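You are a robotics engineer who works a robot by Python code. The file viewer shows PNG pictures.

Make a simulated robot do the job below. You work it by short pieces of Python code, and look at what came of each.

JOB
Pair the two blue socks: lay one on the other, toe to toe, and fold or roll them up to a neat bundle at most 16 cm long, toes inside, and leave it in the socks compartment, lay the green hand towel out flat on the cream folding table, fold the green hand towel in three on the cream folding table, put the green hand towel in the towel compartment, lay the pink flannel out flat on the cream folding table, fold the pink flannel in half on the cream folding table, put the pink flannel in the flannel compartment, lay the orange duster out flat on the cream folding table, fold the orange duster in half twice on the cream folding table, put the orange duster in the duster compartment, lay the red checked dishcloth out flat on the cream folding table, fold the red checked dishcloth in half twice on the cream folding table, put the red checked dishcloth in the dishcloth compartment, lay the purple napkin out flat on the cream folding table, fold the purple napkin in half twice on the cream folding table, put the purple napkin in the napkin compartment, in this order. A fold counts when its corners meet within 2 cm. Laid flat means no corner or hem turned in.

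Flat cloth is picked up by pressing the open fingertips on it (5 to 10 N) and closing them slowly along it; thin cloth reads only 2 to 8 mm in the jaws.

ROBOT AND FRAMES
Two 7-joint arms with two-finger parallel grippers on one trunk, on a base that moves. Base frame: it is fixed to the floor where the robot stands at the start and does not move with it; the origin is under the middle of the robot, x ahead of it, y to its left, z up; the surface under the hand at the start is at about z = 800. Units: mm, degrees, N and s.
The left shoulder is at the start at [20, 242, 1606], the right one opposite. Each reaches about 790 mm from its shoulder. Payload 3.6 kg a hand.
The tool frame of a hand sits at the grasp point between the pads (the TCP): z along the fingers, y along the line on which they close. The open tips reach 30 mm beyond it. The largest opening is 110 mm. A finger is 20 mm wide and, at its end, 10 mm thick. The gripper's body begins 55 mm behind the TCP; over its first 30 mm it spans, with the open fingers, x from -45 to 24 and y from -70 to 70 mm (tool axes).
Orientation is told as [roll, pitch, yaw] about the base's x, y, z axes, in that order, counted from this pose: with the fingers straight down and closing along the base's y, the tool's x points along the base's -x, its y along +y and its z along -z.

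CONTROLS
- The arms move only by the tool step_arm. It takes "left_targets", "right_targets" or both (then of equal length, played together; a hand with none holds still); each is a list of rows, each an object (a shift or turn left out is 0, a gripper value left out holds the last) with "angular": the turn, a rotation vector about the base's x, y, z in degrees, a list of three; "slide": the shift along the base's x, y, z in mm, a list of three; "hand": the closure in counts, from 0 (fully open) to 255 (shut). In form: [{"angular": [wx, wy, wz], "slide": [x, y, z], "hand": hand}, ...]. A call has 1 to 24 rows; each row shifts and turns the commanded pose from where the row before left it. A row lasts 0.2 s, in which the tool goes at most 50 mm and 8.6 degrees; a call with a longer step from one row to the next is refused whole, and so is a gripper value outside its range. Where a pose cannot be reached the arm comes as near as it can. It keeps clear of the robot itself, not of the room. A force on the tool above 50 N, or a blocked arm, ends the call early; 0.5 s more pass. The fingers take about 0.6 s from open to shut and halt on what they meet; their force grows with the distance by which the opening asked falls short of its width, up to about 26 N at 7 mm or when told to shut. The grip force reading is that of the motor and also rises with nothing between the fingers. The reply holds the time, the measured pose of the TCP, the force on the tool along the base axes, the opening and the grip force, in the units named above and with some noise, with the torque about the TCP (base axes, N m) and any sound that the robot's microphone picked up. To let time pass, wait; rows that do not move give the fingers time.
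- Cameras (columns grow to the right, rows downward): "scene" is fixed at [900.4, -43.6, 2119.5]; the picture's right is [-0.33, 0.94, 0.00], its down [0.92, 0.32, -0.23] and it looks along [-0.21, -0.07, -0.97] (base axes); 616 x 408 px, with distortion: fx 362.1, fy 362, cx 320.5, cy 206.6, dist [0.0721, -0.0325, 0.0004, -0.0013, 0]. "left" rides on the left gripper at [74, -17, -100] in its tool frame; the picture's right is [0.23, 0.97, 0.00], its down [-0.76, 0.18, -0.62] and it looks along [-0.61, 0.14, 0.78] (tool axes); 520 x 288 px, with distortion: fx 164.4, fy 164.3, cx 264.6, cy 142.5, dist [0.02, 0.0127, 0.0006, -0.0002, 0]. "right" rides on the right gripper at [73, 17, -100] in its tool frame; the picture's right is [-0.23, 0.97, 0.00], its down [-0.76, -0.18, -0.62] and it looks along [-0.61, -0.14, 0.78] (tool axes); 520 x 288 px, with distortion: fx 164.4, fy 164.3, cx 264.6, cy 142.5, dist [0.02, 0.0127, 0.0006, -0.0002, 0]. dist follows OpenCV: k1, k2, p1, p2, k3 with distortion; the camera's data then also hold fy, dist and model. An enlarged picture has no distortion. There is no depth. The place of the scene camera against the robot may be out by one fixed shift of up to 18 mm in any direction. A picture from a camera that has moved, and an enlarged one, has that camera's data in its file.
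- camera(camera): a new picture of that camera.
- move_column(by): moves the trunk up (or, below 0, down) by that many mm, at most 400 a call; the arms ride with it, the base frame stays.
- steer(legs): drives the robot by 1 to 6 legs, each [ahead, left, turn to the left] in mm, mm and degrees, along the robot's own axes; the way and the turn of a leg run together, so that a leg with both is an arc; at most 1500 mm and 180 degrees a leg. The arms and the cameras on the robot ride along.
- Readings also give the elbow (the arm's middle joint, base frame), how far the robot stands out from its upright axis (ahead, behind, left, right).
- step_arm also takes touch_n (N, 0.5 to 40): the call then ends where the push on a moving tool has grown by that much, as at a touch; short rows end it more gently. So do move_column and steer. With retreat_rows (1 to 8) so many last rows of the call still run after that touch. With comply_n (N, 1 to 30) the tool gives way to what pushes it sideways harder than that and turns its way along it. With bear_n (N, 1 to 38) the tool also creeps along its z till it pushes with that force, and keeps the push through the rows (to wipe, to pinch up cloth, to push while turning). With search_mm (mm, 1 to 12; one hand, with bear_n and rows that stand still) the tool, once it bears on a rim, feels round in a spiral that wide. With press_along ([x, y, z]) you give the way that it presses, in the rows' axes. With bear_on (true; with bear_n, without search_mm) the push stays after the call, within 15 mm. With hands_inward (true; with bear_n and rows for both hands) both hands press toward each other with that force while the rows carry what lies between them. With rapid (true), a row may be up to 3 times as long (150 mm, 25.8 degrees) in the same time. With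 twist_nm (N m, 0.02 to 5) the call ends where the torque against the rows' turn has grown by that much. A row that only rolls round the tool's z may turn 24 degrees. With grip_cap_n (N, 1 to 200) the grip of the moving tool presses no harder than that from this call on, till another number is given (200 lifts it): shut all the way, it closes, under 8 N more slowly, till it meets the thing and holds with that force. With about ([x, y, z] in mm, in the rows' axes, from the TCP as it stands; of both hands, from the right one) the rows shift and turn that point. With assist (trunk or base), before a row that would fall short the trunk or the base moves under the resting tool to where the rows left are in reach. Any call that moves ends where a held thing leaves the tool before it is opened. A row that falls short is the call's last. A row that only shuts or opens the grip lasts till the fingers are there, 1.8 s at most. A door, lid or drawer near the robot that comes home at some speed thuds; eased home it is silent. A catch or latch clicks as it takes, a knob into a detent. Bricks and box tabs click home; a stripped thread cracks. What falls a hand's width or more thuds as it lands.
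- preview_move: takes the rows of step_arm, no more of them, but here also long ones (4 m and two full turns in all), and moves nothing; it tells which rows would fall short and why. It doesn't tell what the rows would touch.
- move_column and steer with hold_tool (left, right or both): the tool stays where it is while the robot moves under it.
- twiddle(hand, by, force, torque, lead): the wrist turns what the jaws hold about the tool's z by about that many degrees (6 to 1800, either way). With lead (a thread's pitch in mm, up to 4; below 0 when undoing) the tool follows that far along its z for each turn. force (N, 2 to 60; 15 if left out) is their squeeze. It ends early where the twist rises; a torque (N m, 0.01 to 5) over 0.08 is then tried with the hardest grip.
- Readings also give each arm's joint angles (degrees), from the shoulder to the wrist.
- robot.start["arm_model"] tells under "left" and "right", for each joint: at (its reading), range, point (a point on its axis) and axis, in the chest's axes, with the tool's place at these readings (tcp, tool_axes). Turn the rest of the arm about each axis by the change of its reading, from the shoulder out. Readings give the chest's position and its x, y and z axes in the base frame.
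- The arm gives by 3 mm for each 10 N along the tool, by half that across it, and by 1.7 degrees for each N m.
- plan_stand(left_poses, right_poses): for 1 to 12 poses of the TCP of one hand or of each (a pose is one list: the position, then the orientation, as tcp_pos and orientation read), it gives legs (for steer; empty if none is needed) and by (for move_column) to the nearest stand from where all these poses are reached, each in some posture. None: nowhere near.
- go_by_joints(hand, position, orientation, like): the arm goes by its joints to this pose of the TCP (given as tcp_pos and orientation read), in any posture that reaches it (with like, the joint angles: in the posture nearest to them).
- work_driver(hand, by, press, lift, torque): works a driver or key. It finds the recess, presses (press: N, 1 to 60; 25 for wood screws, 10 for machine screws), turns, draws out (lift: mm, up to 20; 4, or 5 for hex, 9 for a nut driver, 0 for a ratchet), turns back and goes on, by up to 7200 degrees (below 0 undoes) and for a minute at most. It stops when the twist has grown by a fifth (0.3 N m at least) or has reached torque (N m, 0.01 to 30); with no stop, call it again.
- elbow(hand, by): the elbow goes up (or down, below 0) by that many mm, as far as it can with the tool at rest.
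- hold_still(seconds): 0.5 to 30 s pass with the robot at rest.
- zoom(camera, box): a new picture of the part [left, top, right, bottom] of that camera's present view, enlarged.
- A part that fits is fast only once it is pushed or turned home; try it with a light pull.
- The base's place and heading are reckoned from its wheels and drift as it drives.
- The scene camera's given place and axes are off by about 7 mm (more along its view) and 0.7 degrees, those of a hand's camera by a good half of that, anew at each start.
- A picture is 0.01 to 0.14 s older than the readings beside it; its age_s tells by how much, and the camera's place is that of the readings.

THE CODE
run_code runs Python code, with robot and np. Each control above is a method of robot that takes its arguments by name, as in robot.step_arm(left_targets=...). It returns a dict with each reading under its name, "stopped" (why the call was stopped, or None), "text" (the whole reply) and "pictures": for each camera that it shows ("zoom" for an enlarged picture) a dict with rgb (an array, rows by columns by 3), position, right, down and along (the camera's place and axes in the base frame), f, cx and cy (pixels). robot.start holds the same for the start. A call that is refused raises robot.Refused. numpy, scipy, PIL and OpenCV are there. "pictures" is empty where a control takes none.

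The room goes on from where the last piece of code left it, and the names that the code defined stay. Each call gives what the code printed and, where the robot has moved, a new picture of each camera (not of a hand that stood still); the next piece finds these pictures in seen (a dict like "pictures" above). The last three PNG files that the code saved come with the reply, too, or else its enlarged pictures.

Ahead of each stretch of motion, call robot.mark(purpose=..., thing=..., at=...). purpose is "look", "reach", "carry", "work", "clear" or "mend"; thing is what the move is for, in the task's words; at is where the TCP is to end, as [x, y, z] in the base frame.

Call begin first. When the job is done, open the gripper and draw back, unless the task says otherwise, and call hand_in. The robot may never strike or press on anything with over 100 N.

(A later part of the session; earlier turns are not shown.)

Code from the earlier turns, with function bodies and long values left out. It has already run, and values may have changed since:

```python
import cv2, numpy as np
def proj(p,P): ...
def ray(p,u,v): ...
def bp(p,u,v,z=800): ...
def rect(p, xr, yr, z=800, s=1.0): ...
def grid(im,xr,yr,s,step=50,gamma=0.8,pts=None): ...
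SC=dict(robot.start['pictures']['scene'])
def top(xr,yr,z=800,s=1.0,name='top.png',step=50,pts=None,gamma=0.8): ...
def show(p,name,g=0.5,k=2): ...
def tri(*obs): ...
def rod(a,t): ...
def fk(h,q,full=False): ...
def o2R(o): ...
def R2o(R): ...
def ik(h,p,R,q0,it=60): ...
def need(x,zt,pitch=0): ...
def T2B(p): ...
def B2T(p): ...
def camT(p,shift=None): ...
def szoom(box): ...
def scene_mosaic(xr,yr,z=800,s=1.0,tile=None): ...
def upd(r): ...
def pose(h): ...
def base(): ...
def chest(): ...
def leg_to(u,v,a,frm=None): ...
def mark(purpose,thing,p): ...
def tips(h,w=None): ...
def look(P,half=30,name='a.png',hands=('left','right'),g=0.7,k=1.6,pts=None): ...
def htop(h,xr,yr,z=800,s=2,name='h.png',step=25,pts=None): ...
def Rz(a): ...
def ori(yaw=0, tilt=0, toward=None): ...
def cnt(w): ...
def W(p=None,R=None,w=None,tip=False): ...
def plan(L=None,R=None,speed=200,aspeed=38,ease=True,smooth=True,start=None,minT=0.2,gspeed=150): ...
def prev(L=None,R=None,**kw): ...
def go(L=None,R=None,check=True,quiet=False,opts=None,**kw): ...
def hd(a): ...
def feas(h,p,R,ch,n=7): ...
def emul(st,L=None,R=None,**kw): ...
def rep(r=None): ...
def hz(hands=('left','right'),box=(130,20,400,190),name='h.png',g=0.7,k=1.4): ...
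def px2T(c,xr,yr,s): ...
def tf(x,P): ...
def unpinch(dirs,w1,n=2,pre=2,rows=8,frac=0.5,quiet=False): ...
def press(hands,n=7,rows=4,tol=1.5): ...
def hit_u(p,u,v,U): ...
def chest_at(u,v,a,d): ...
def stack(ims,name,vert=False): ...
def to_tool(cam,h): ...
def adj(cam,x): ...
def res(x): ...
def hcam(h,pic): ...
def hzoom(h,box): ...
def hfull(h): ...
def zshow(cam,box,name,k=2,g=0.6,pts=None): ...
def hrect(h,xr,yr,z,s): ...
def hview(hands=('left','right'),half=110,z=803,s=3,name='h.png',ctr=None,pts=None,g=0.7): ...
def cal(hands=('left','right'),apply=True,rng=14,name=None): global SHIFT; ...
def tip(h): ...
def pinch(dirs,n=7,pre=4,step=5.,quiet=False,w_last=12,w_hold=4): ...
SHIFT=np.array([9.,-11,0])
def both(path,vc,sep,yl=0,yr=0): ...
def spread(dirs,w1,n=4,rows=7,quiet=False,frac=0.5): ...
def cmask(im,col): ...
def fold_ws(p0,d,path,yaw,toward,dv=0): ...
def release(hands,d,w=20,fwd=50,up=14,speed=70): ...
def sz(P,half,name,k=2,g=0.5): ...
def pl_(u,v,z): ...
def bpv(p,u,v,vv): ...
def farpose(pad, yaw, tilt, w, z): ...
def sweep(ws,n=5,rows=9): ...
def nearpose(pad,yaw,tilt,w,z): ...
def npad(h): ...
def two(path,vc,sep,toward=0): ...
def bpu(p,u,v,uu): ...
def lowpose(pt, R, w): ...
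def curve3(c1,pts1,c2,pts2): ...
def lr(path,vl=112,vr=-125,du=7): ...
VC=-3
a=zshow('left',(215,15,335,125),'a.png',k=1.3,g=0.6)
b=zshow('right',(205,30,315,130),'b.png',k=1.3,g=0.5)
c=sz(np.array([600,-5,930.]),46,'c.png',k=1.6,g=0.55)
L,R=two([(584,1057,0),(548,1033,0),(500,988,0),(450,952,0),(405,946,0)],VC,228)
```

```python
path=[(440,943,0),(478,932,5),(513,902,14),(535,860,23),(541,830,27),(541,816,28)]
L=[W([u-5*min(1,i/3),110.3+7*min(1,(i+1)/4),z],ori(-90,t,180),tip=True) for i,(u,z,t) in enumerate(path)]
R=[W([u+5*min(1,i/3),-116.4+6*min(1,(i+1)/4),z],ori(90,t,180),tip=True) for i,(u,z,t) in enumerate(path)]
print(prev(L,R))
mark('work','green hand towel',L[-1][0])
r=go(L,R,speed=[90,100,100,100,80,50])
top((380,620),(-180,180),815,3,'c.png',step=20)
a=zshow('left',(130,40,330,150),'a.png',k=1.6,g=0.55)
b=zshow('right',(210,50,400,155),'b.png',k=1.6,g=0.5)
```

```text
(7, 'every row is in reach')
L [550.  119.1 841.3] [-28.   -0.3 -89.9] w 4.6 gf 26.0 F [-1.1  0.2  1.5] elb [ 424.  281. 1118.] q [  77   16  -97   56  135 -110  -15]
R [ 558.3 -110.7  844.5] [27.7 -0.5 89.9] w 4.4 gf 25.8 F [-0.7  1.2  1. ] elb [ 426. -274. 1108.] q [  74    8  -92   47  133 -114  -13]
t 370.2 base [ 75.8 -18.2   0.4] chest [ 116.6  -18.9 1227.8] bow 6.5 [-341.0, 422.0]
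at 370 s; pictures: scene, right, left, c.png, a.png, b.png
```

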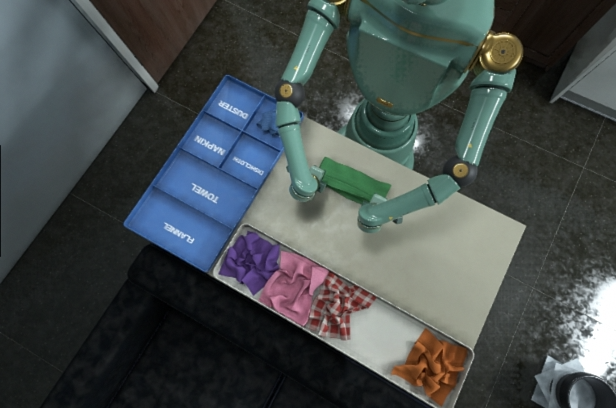

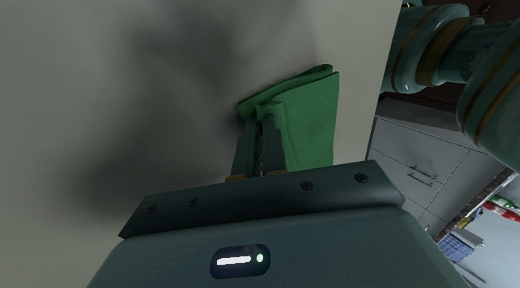

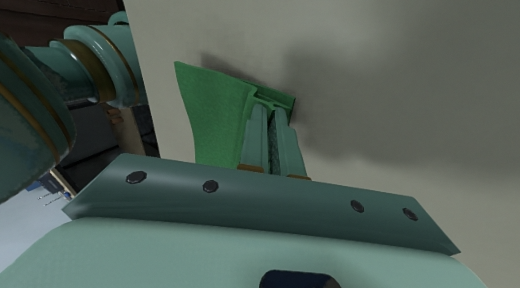

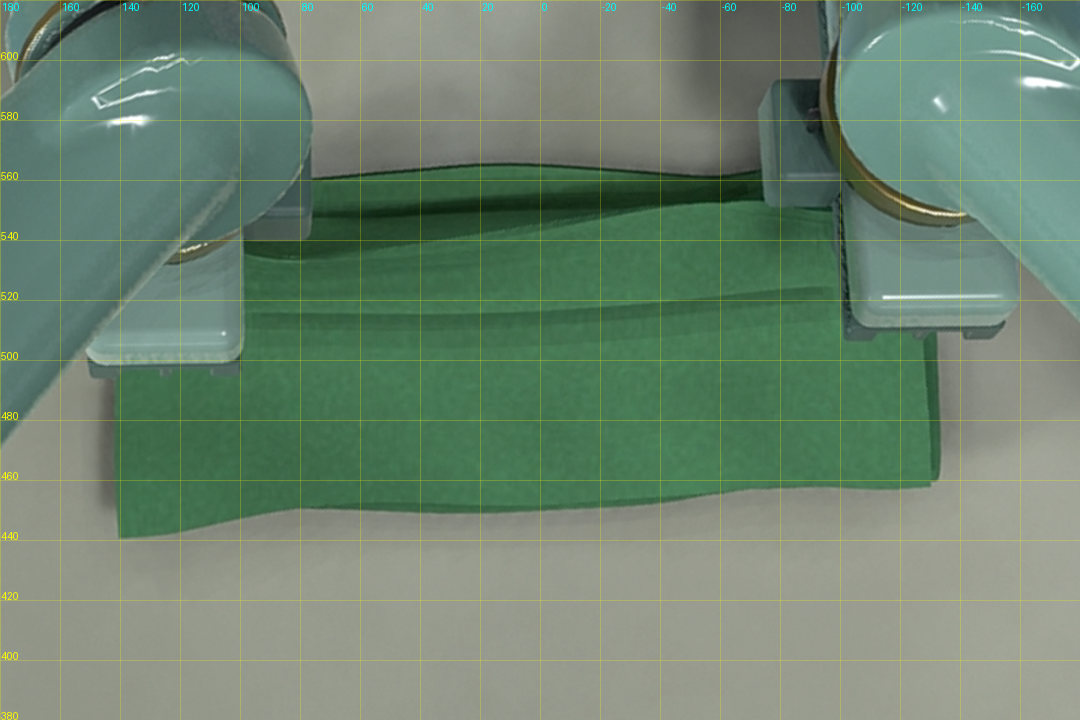

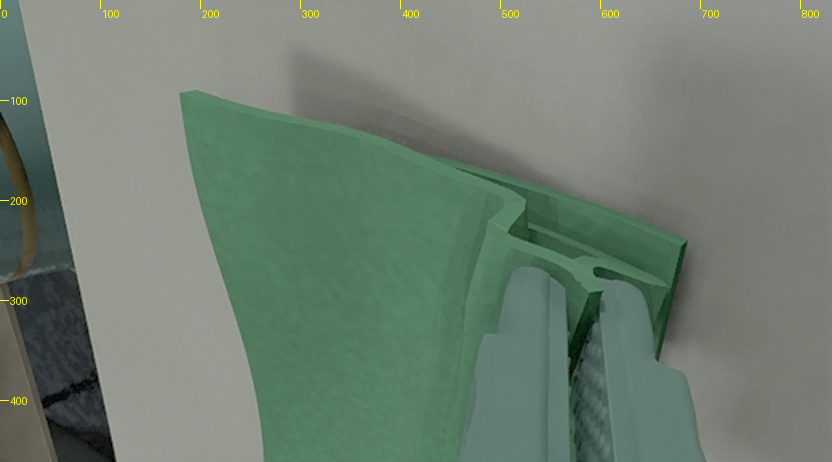

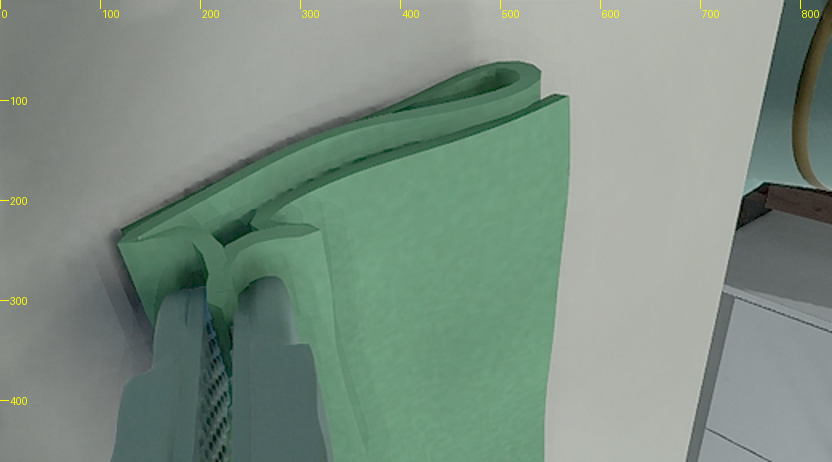

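```python
VC=3
path=[(532,850,22),(500,905,10),(455,938,2),(411,946,0)]
L=[W([u-3,VC+114,z],ori(-90,t,180),tip=True) for i,(u,z,t) in enumerate(path)]
R=[W([u+3,VC-114,z],ori(90,t,180),tip=True) for i,(u,z,t) in enumerate(path)]
mark('mend','green hand towel',(316,VC+114,951))
r=go(L,R,speed=130,quiet=True)
r=upd(robot.steer(legs=[leg_to(0,-18,0.4)]))
L,R=two([(327,938,0),(316,921,0)],VC,228)
r=go(L,R,speed=60)
hz(name='h.png',box=(100,0,450,200),g=0.6)
top((300,560),(-220,200),803,2.4,'c.png',step=20)
hview(half=110,s=3,ctr={'left':(410,100),'right':(410,-110)},name='a.png',z=804)
```

```text
L [316.3 117.5 949.7] [  0.2  -0.2 -89.7] w 4.5 gf 26.1 F [ 0.2 -0.2  0. ] elb [ 314.  403. 1192.] q [  91   40 -103  134  104  -97   35]
R [ 319.1 -112.3  949. ] [-0.1  0.1 89.8] w 4.4 gf 26.0 F [-1.3  0.4  0.3] elb [ 337. -399. 1177.] q [  88   31 -100  129  106 -101   41]
t 376.0 base [ -2.4 -15.9   0.2] chest [  40.4  -19.4 1227.4] bow 6.5 [-342.0, 422.0]
at 376 s; pictures: scene, right, left, h.png, c.png, a.png
```

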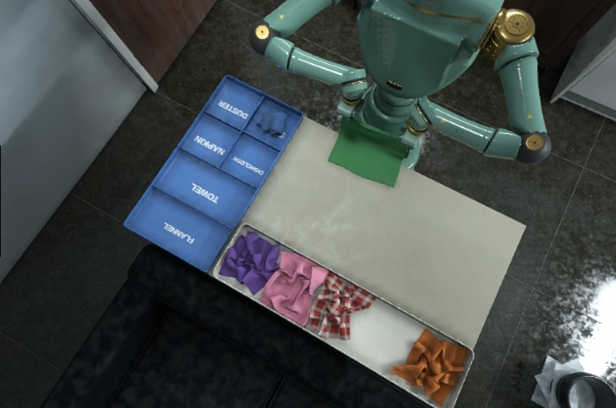

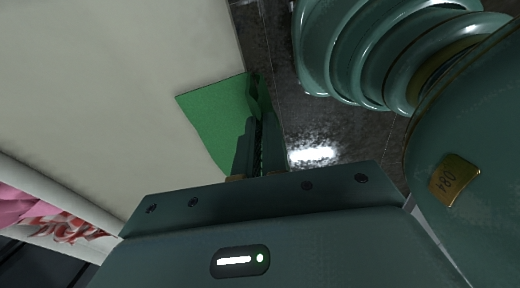

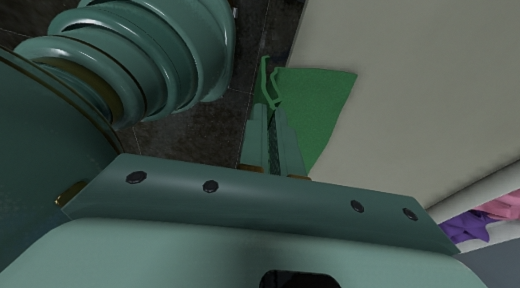

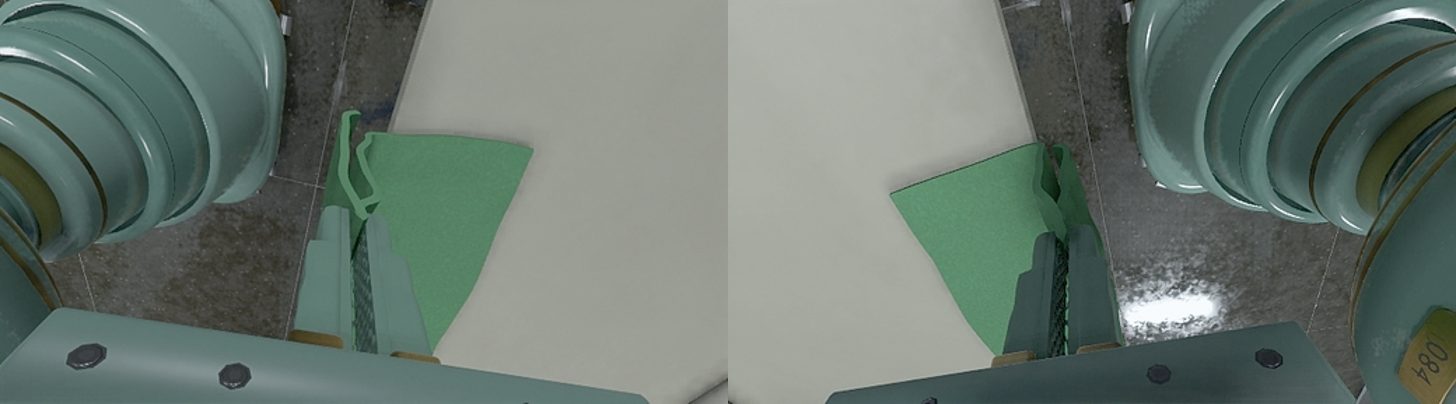

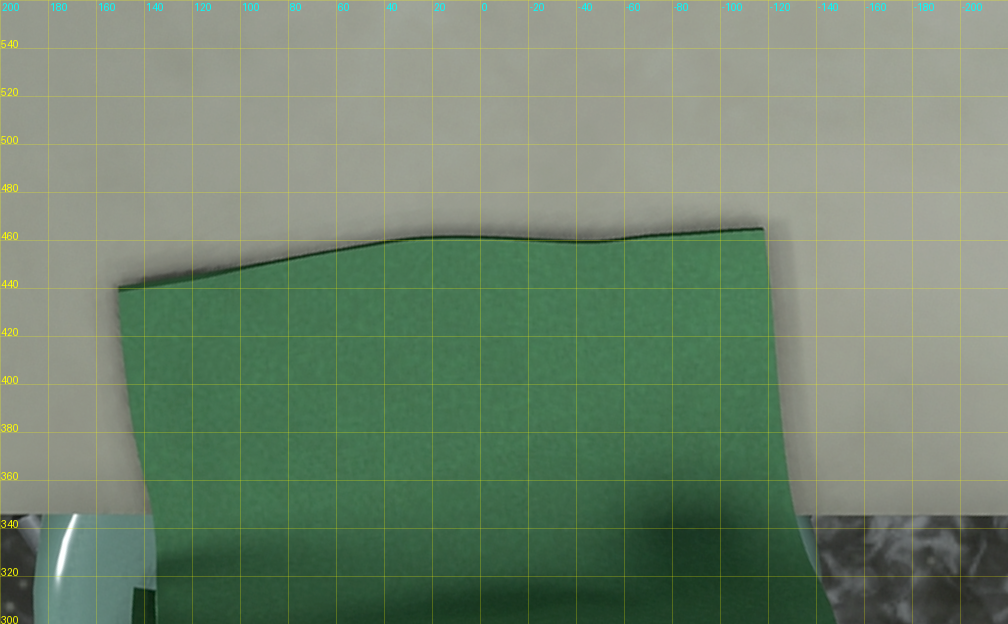

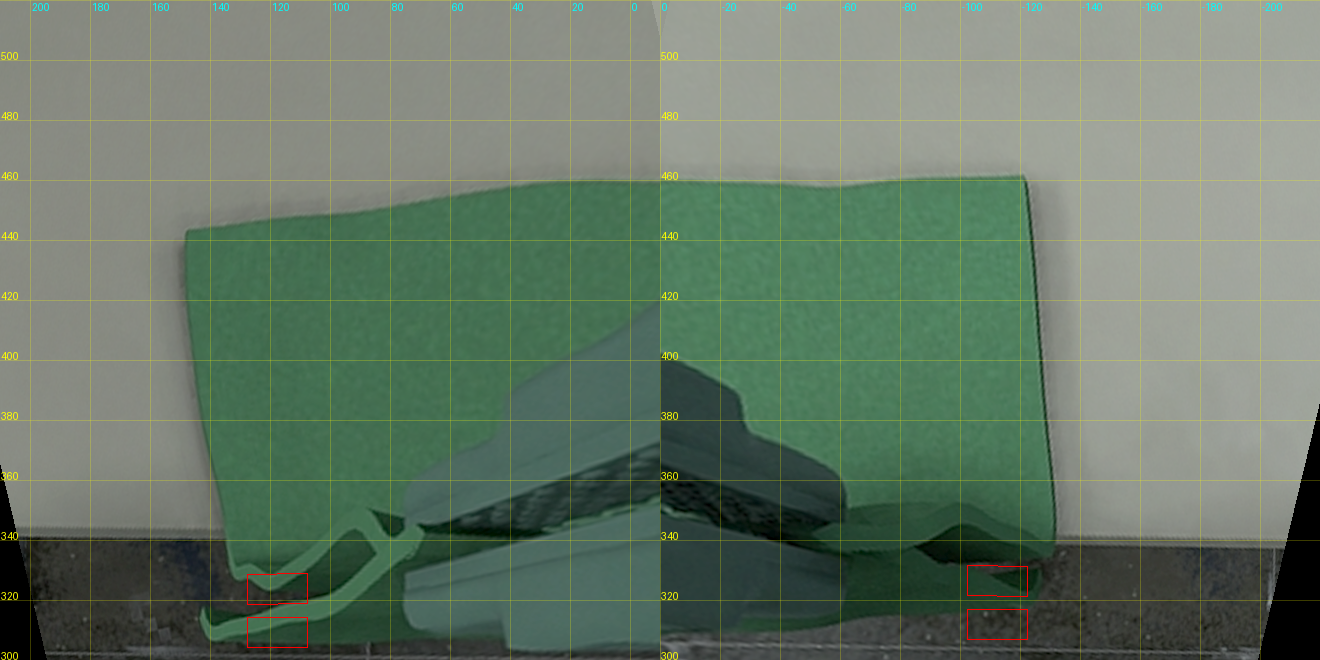

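```python
path=[(345,917,0),(385,898,10),(418,865,22),(434,833,29),(438,817,31)]
L=[W([u,117.5+13*min(1,(i+1)/4),z],ori(-90+3*min(1,i/3),t,183),tip=True) for i,(u,z,t) in enumerate(path)]
R=[W([u+8+7*min(1,i/2),-112+13*min(1,(i+1)/4),z],ori(90+3*min(1,i/3),t,183),tip=True) for i,(u,z,t) in enumerate(path)]
print(prev(L,R))
mark('work','green hand towel',L[-1][0])
r=go(L,R,speed=[80,100,100,80,50])
top((280,520),(-180,180),815,3,'c.png',step=20)
a=zshow('left',(130,40,330,150),'a.png',k=1.6,g=0.55)
b=zshow('right',(210,50,400,155),'b.png',k=1.6,g=0.5)
```

```text
(7, 'every row is in reach')
L [453.2 131.2 843.4] [-31.    0.  -87.3] w 4.6 gf 25.8 F [0.2 0.3 0.2] elb [ 345.  304. 1118.] q [  77   20  -99   61  138 -109  -12]
R [469.3 -97.3 846.8] [30.8  0.1 92.9] w 4.4 gf 26.4 F [1.2 0.6 5.6] elb [ 350. -260. 1111.] q [  75    5  -95   47  137 -116  -12]
t 379.6 base [ -2.4 -15.9   0.2] chest [  40.2  -19.3 1227.5] bow 6.5 [-342.0, 422.0]
at 380 s; pictures: scene, right, left, c.png, a.png, b.png
```

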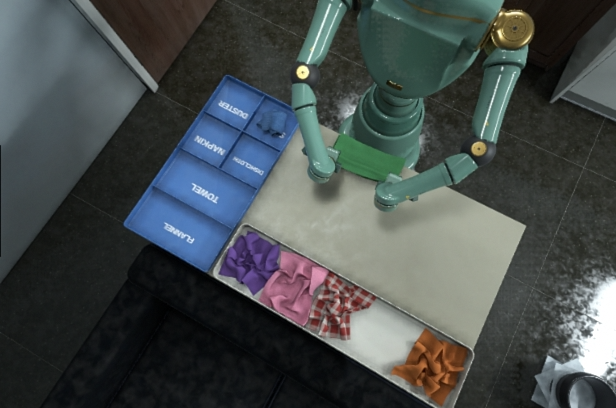

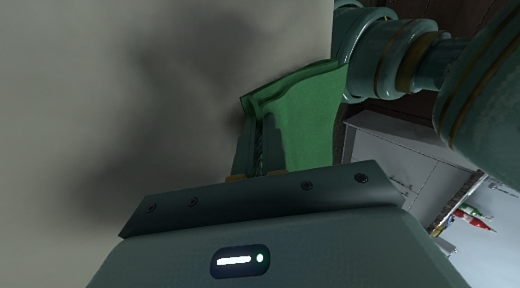

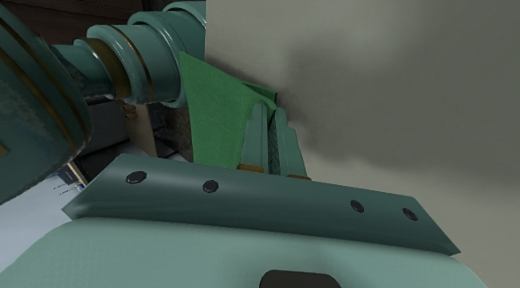

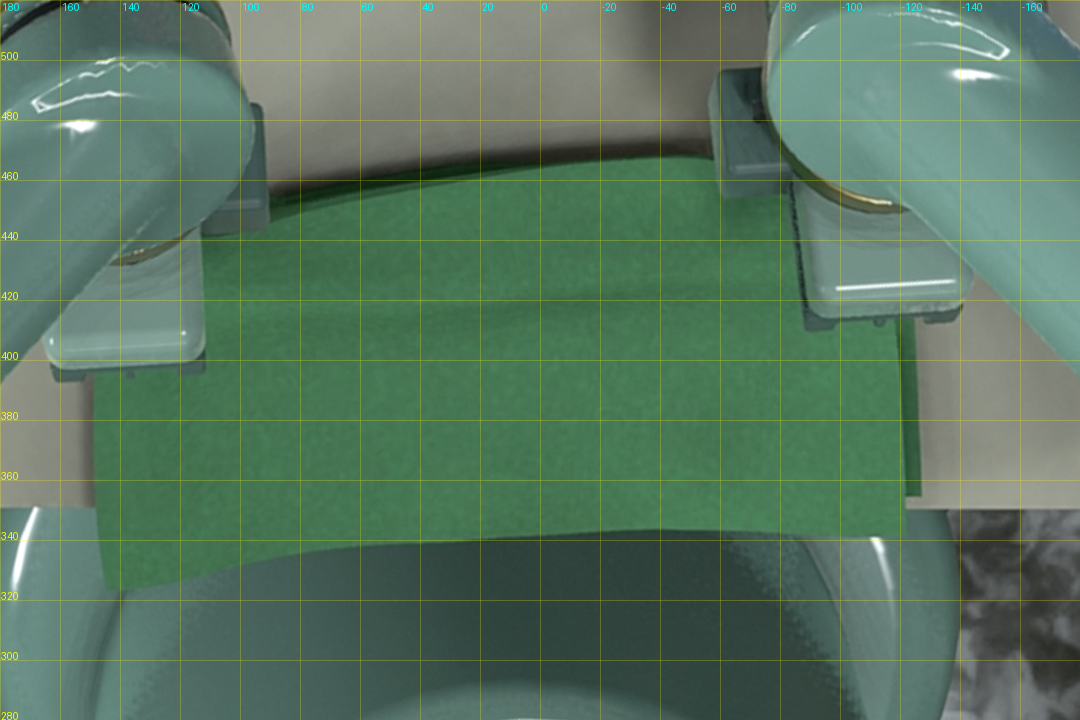

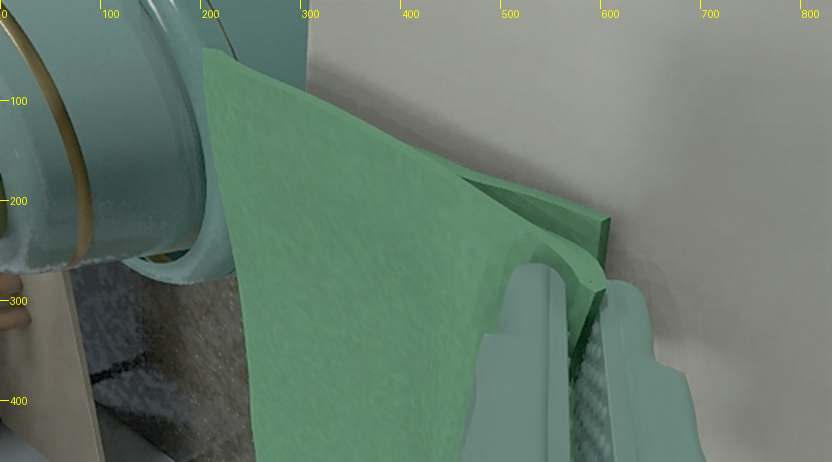

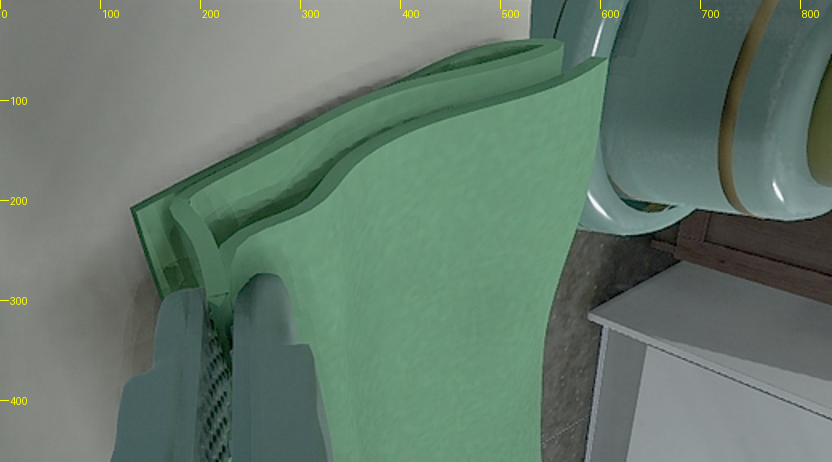

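```python
pl,pr=tip('left'),tip('right');print(pl,pr)
L=[W([pl[0]+12,pl[1],816],ori(-87,26,183),tip=True)];R=[W([pr[0]+16,pr[1],817],ori(93,24,183),tip=True)]
mark('work','green hand towel',L[-1][0])
r=go(L,R,speed=30)
top((280,520),(-180,180),815,3,'c.png',step=20)
a=zshow('left',(130,40,330,150),'a.png',k=1.6,g=0.55)
b=zshow('right',(210,50,400,155),'b.png',k=1.6,g=0.5)
```

```text
[437.8 130.5 817.7] [454.  -98.1 821. ]
L [464.9 131.9 843.7] [-26.4  -0.3 -87.1] w 4.5 gf 25.8 F [-1.1 -0.3  0.3] elb [ 341.  308. 1126.] q [  77   21  -99   64  133 -105  -12]
R [479.7 -98.4 843.2] [24.  -0.2 92.9] w 4.5 gf 25.9 F [-0.6  1.1  1.3] elb [ 353. -273. 1111.] q [  76    8  -94   53  129 -109  -14]
t 381.0 base [ -2.4 -15.9   0.2] chest [  40.1  -19.4 1227.4] bow 6.5 [-342.0, 422.0]
at 381 s; pictures: scene, right, left, c.png, a.png, b.png
```

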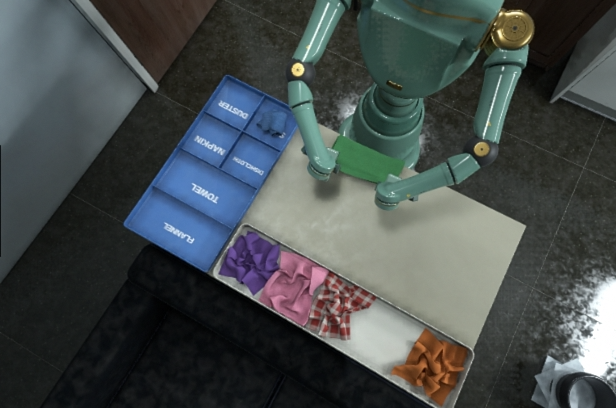

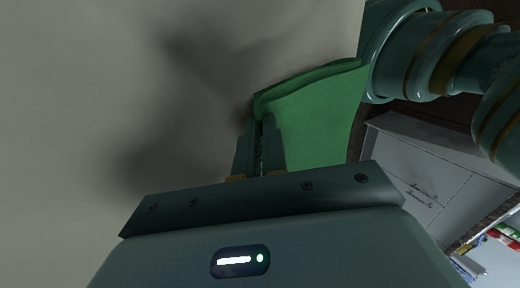

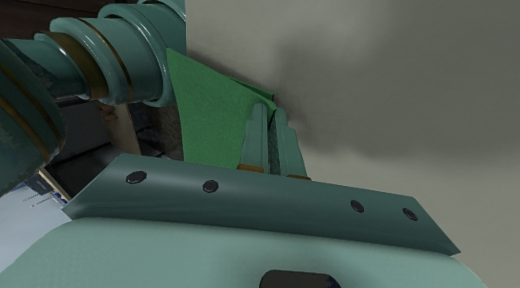

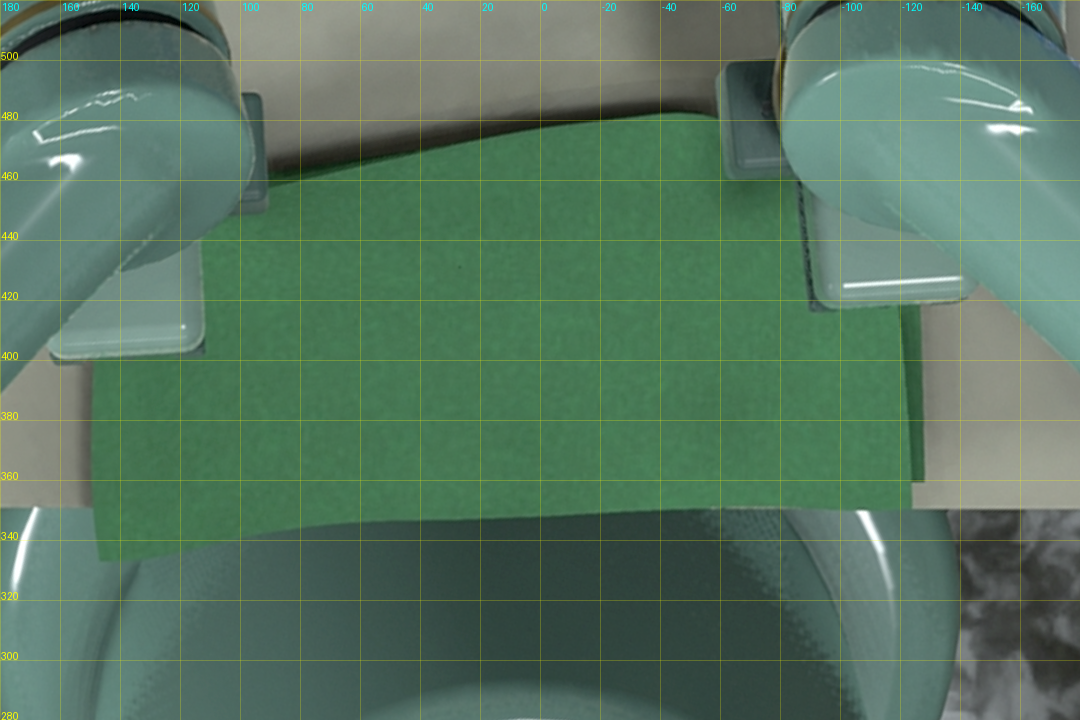

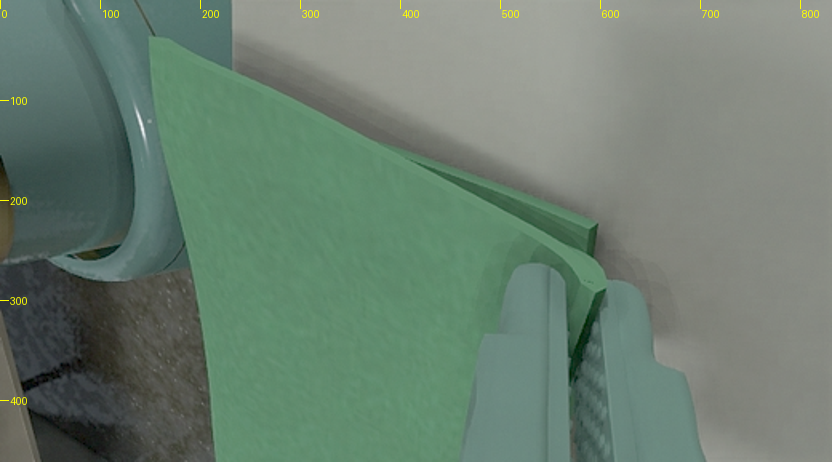

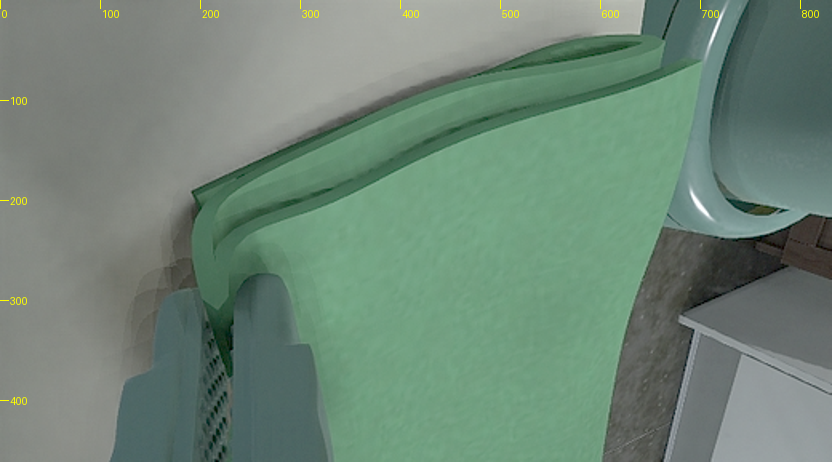

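```python
print('B left',bp(a,593,226,804.5),'B right',bp(b,196,193,804.5))
print('apex L',bpv(a,598,288,143),'apex R',bpv(b,215,300,-112))
print('A left',bp(a,152,38,815),bp(a,152,38,822),'A right',bp(b,697,62,815),bp(b,697,62,822),'crease R',bp(b,662,42,812))
c=sz(np.array([345,15,815.]),32,'c.png',k=1.8,g=0.55)
```

```text
B left [447.2 147.9 804.5] B right [ 465.9 -125.4  804.5]
apex L [456.2 143.  818.3] apex R [ 472.7 -112.   824.1]
A left [339.6 147.4 815. ] [348.1 150.6 822. ] A right [ 344.2 -120.4  815. ] [ 353.1 -123.5  822. ] crease R [ 352.7 -126.4  812. ]
at 381 s; pictures: c.png
```

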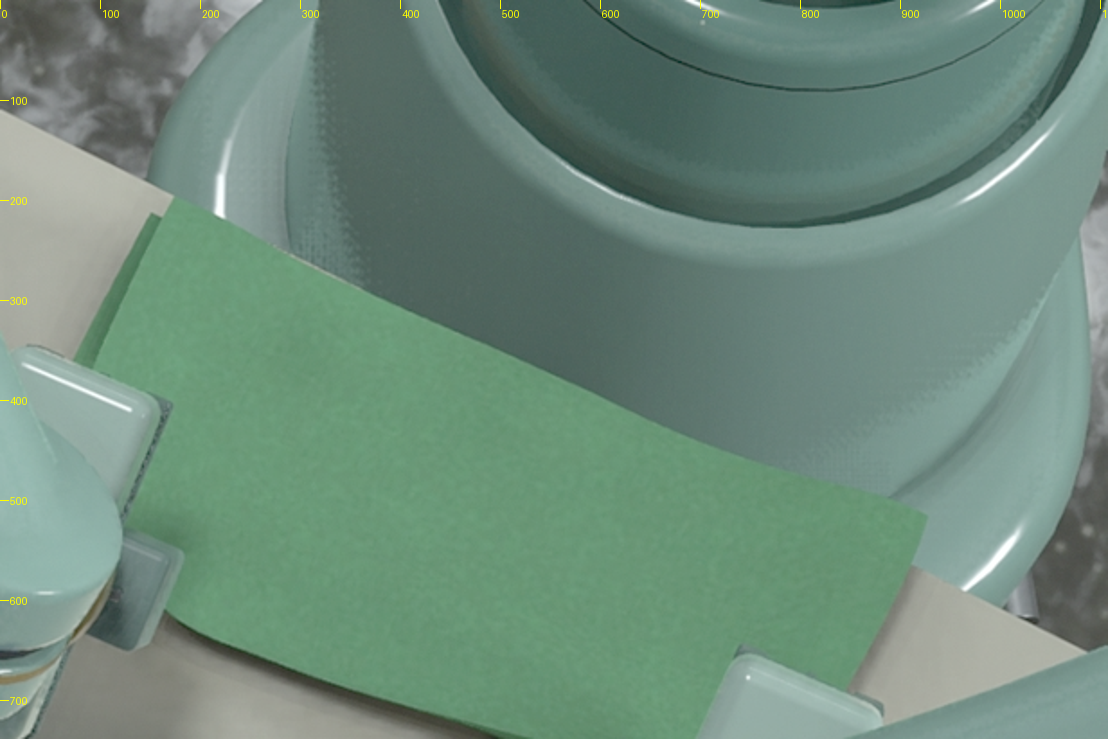

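```python
pl,pr=tip('left'),tip('right')
L=[W(pl+[-2,0,3],ori(-87,24,183),14,tip=True),W(pl+[14,0,6],ori(-87,18,183),24,tip=True),W(pl+[16,-4,38],ori(-87,8,183),50,tip=True),W([400,94,862],ori(-86),70,tip=True)]
R=[W(pr+[-2,0,3],ori(93,21,183),14,tip=True),W(pr+[14,0,6],ori(93,15,183),24,tip=True),W(pr+[16,4,38],ori(93,6,183),50,tip=True),W([412,-68,862],ori(94),70,tip=True)]
mark('clear','green hand towel',L[-1][0])
r=go(L,R,speed=[40,70,110,130],gspeed=[60][0])
top((290,520),(-180,180),815,3,'c.png',step=20)
hz(name='h.png',box=(120,0,420,170),g=0.55)
hview(half=110,s=3,ctr={'left':(400,100),'right':(410,-80)},name='a.png',z=812)
```

```text
L [399.2  94.6 889.9] [  0.    0.2 -85.5] w 70.3 gf 0.1 F [0.2 0.5 0.1] elb [ 332.  365. 1158.] q [  84   31 -103  110  100  -91   23]
R [412.1 -68.7 891.1] [ 0.   0.2 93.9] w 69.6 gf 0.0 F [ 0.9 -0.5 -0.1] elb [ 351. -344. 1145.] q [ 82  21 -99 101 102 -95  18]
t 383.4 base [ -2.4 -15.9   0.2] chest [  40.4  -19.4 1227.4] bow 6.5 [-342.0, 422.0]
at 383 s; pictures: scene, right, left, c.png, h.png, a.png
```

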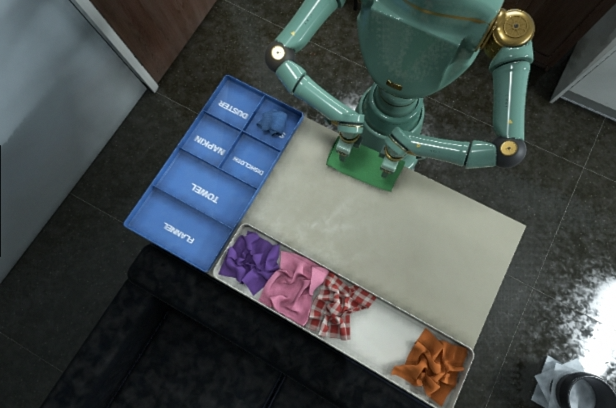

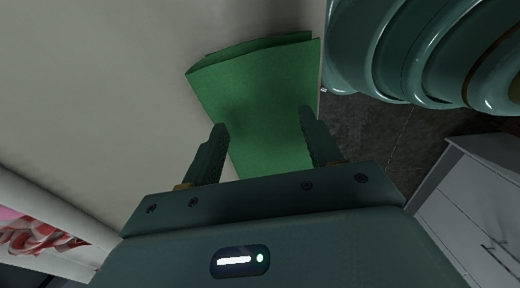

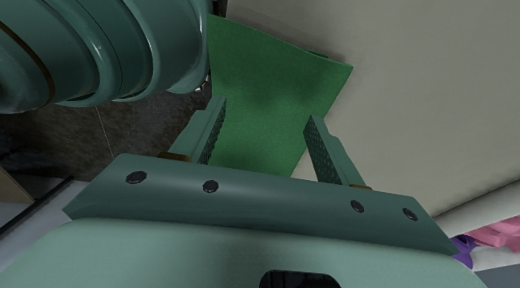

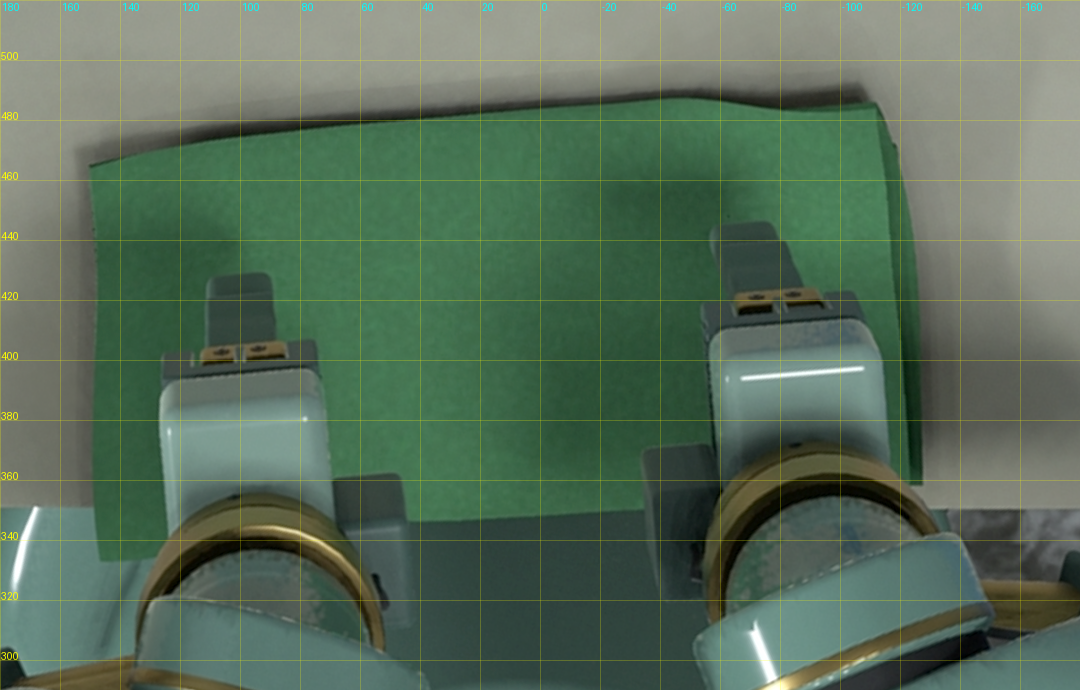

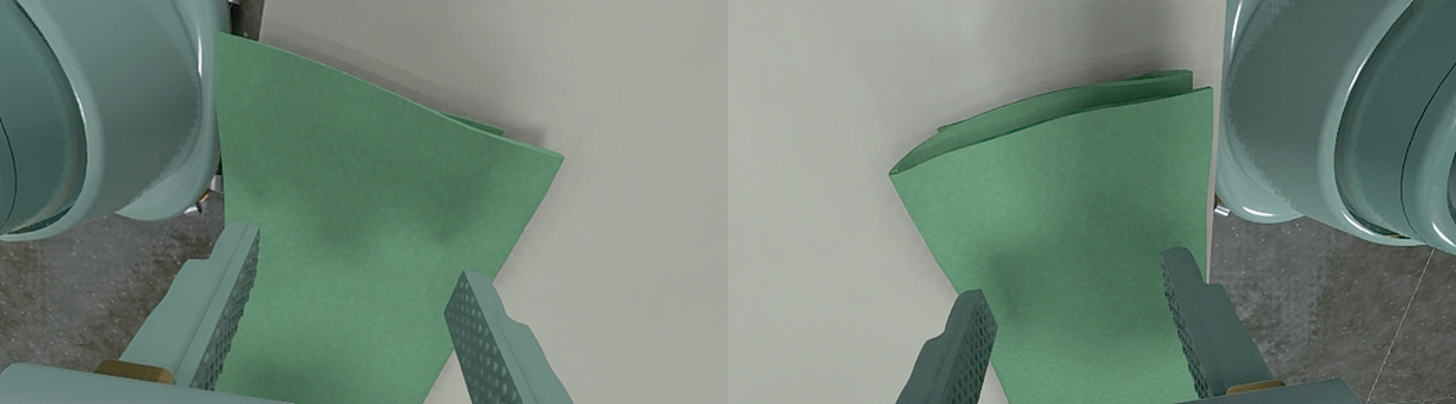

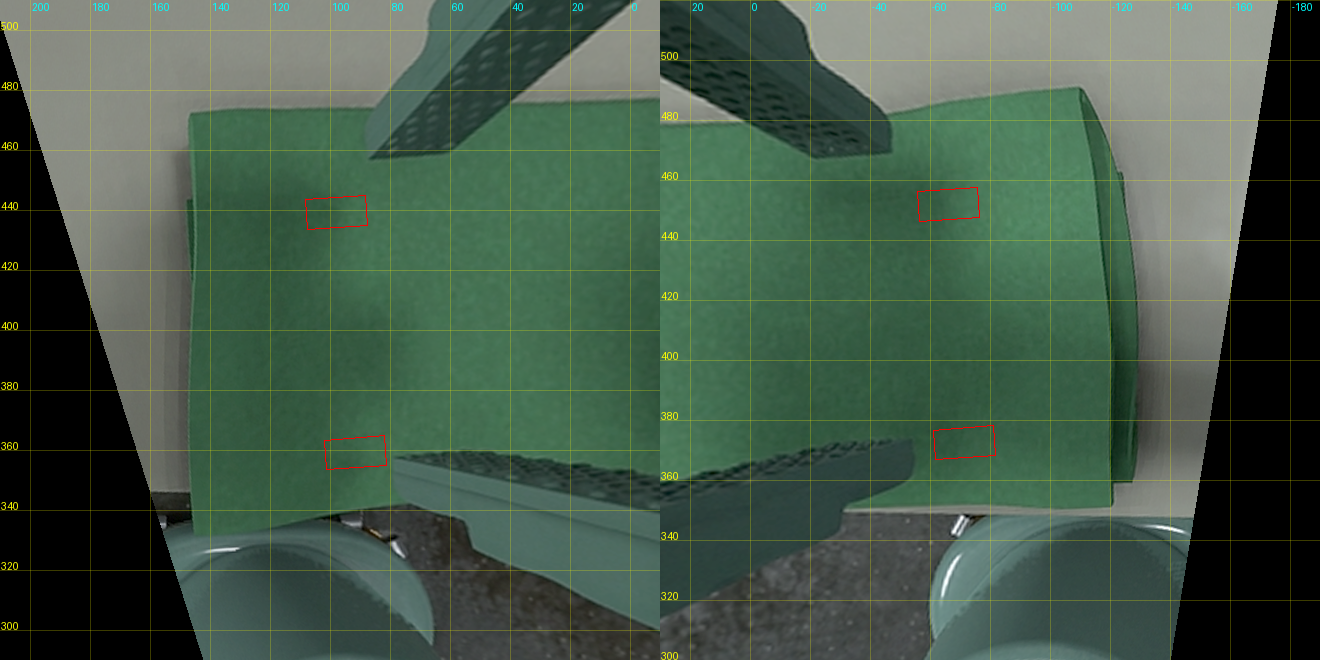

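```python
L=[W([398,100,822],ori(-86),62,tip=True),W([398,100,811],ori(-86),62,tip=True)]
R=[W([412,-72,822],ori(94),62,tip=True),W([412,-72,811],ori(94),62,tip=True)]
mark('mend','green hand towel',L[-1][0]+[80,0,0])
r=go(L,R,speed=[110,50],quiet=True)
press(('left','right'),n=5);rep()
r=upd(robot.steer(legs=[leg_to(80,-16,0)]));rep(r)
top((380,620),(-180,180),815,3,'c.png',step=20)
a=zshow('left',(130,0,400,150),'a.png',k=1.6,g=0.55)
b=zshow('right',(140,10,400,155),'b.png',k=1.6,g=0.5)
```

```text
L [399.4 100.2 841.7] [  0.5  -0.1 -86. ] w 61.3 gf 0.1 F [0.6 0.5 3.3] elb [ 324.  361. 1130.] q [  78   31 -104  106   92  -86   19]
R [413.5 -69.9 840.4] [ 0.2 -0.2 94.6] w 61.5 gf 0.2 F [-0.5  0.9  3.1] elb [ 342. -339. 1115.] q [  76   20 -100   96   95  -90   12]
t 385.8 base [ -2.4 -15.9   0.2] chest [  40.   -19.3 1227.4] bow 6.5 [-342.0, 422.0]
L [479.7  99.  840.7] [  0.3   0.  -86.2] w 61.1 gf 0.2 F [-1.1  0.2  4. ] elb [ 406.  362. 1128.] q [  78   31 -104  106   92  -86   19]
R [494.1 -70.7 840. ] [ 0.4 -0.3 94.4] w 61.5 gf 0.2 F [-1.2 -0.3  4.5] elb [ 420. -339. 1115.] q [  76   20 -100   96   95  -90   12]
t 387.3 base [ 79.5 -17.8   0. ] chest [ 121.2  -17.7 1228.3] bow 6.5 [-341.0, 422.0]
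at 387 s; pictures: scene, right, left, c.png, a.png, b.png
```

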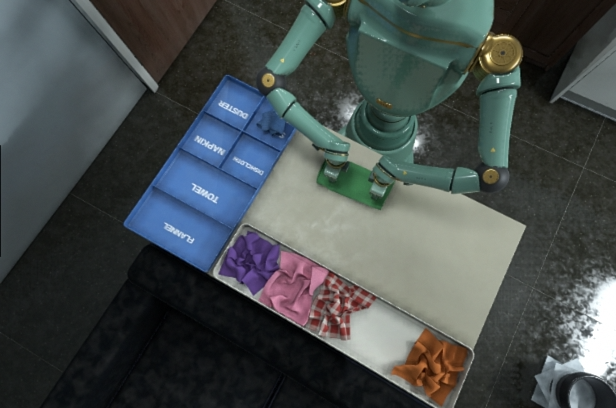

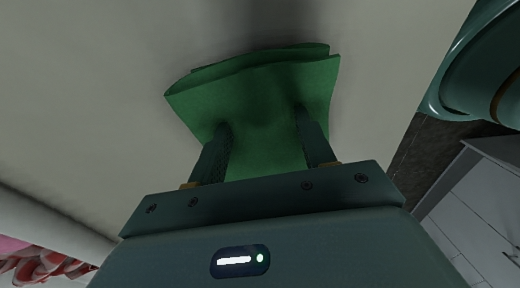

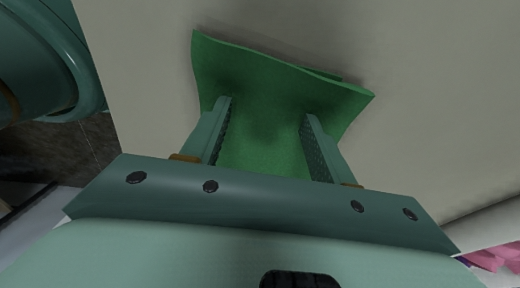

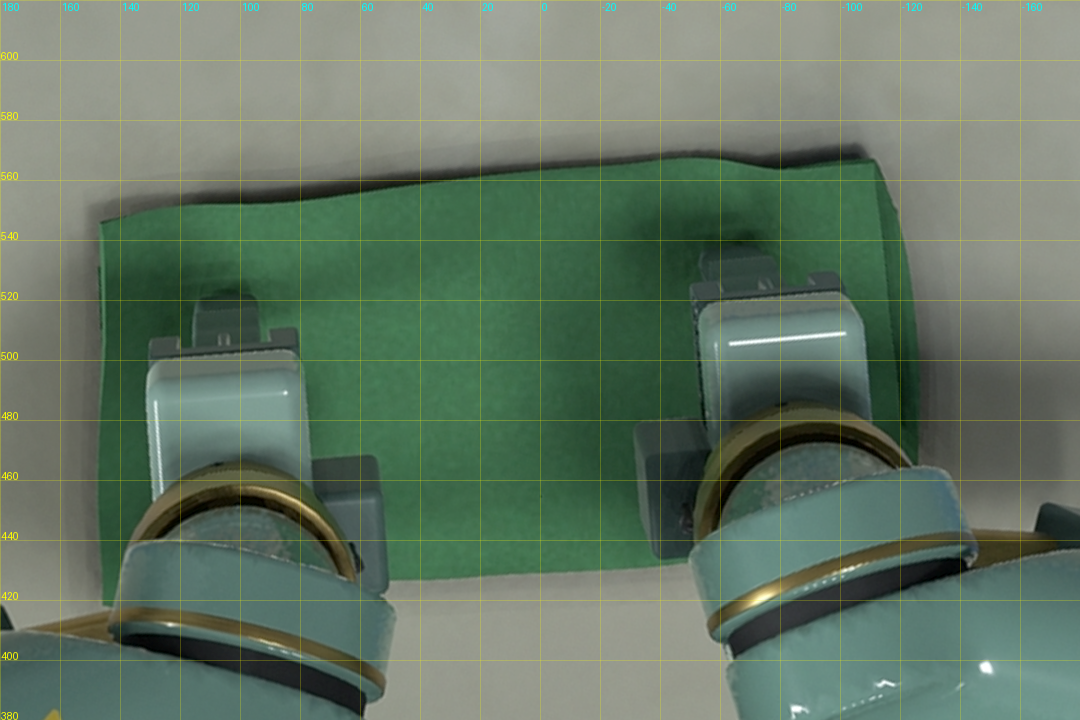

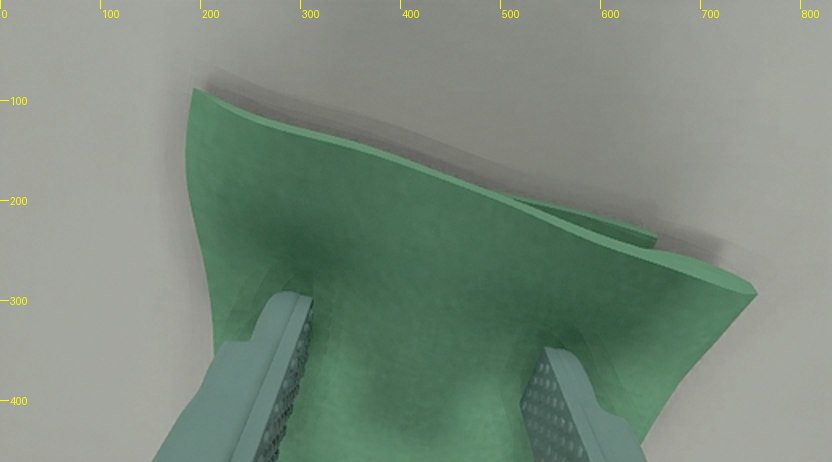

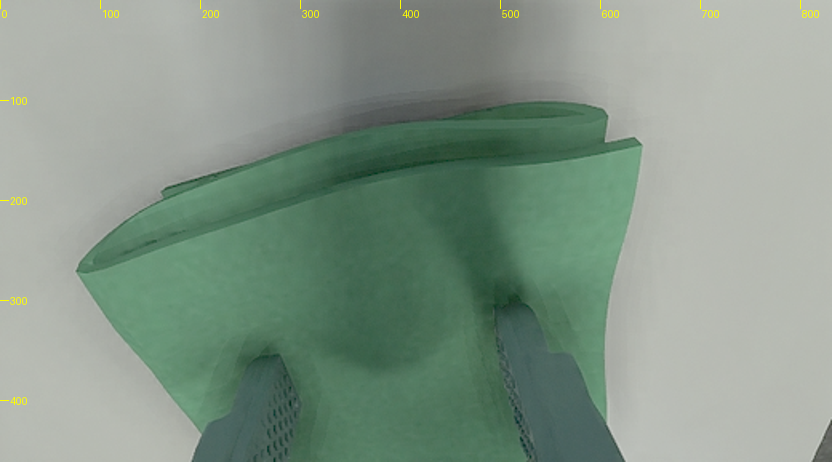

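```python
def tri_top(P,cam,u,v):
    S=camT(SC,SHIFT);o=np.asarray(S['position'],float);d=np.asarray(P,float)-o;d/=np.linalg.norm(d)
    A=np.zeros((3,3));bb=np.zeros(3)
    for oo,dd in((o,d),(np.asarray(cam['position'],float),ray(cam,u,v))):
        M=np.eye(3)-np.outer(dd,dd);A+=M;bb+=M@oo
    X=np.linalg.solve(A,bb);return X.round(1),round(float(np.linalg.norm(np.cross(d,X-o))),1)
print('apexL',tri_top((546,146.5,815),a,757,293),'apexR',tri_top((567,-111.5,815),b,78,270))
print('BL',bp(a,656,237,804.5),'BR',bp(b,163,191,804.5),'AL',tri_top((418,146,815),a,194,90))
```

```text
apexL (array([547.6, 144.7, 822.1]), 1.5) apexR (array([ 567. , -111.7,  814.9]), 0.2)
BL [526.6 144.6 804.5] BR [ 542.8 -124.2  804.5] AL (array([419.3, 145.7, 819.6]), 0.4)
at 387 s; pictures: none, as the robot has not moved
```

```python
dT=hd(4)
def nearpose(pad,yaw,tilt,w,z):
    R=ori(yaw,tilt,184);y=R[:,1]*np.sign(R[:,1]@dT)
    return W(np.array([pad[0],pad[1],z])+y*w/2,R,w,tip=True)
NL,NR=(531,129),(545.5,-98)
pl,pr=tip('left'),tip('right')
L=[W(pl+[3,2,26],None if False else pose('left')[1],58,tip=True),nearpose(NL,-86,8,33,840),nearpose(NL,-86,8,33,809)]
R=[W(pr+[3,-2,26],pose('right')[1],58,tip=True),nearpose(NR,94,8,33,840),nearpose(NR,94,8,33,809)]
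mark('mend','green hand towel',L[-1][0])
r=go(L,R,speed=[90,110,55])
a=zshow('left',(170,50,350,150),'a.png',k=1.6,g=0.55)
b=zshow('right',(200,60,380,160),'b.png',k=1.6,g=0.5)
```

```text
L [551.4 128.1 837.2] [ -7.9  -0.3 -86.2] w 33.2 gf 0.0 F [-0.4  0.2  1.5] elb [ 415.  346. 1130.] q [ 78  28 -99  83 108 -89  -4]
R [565.6 -96.1 837.8] [ 8.   0.  93.9] w 32.9 gf 0.1 F [ 0.2 -0.5  1.6] elb [ 425. -318. 1115.] q [ 76  16 -95  72 108 -94  -8]
t 389.4 base [ 79.3 -17.9   0. ] chest [ 121.5  -17.9 1228.4] bow 6.5 [-341.0, 422.0]
at 389 s; pictures: scene, right, left, a.png, b.png
```

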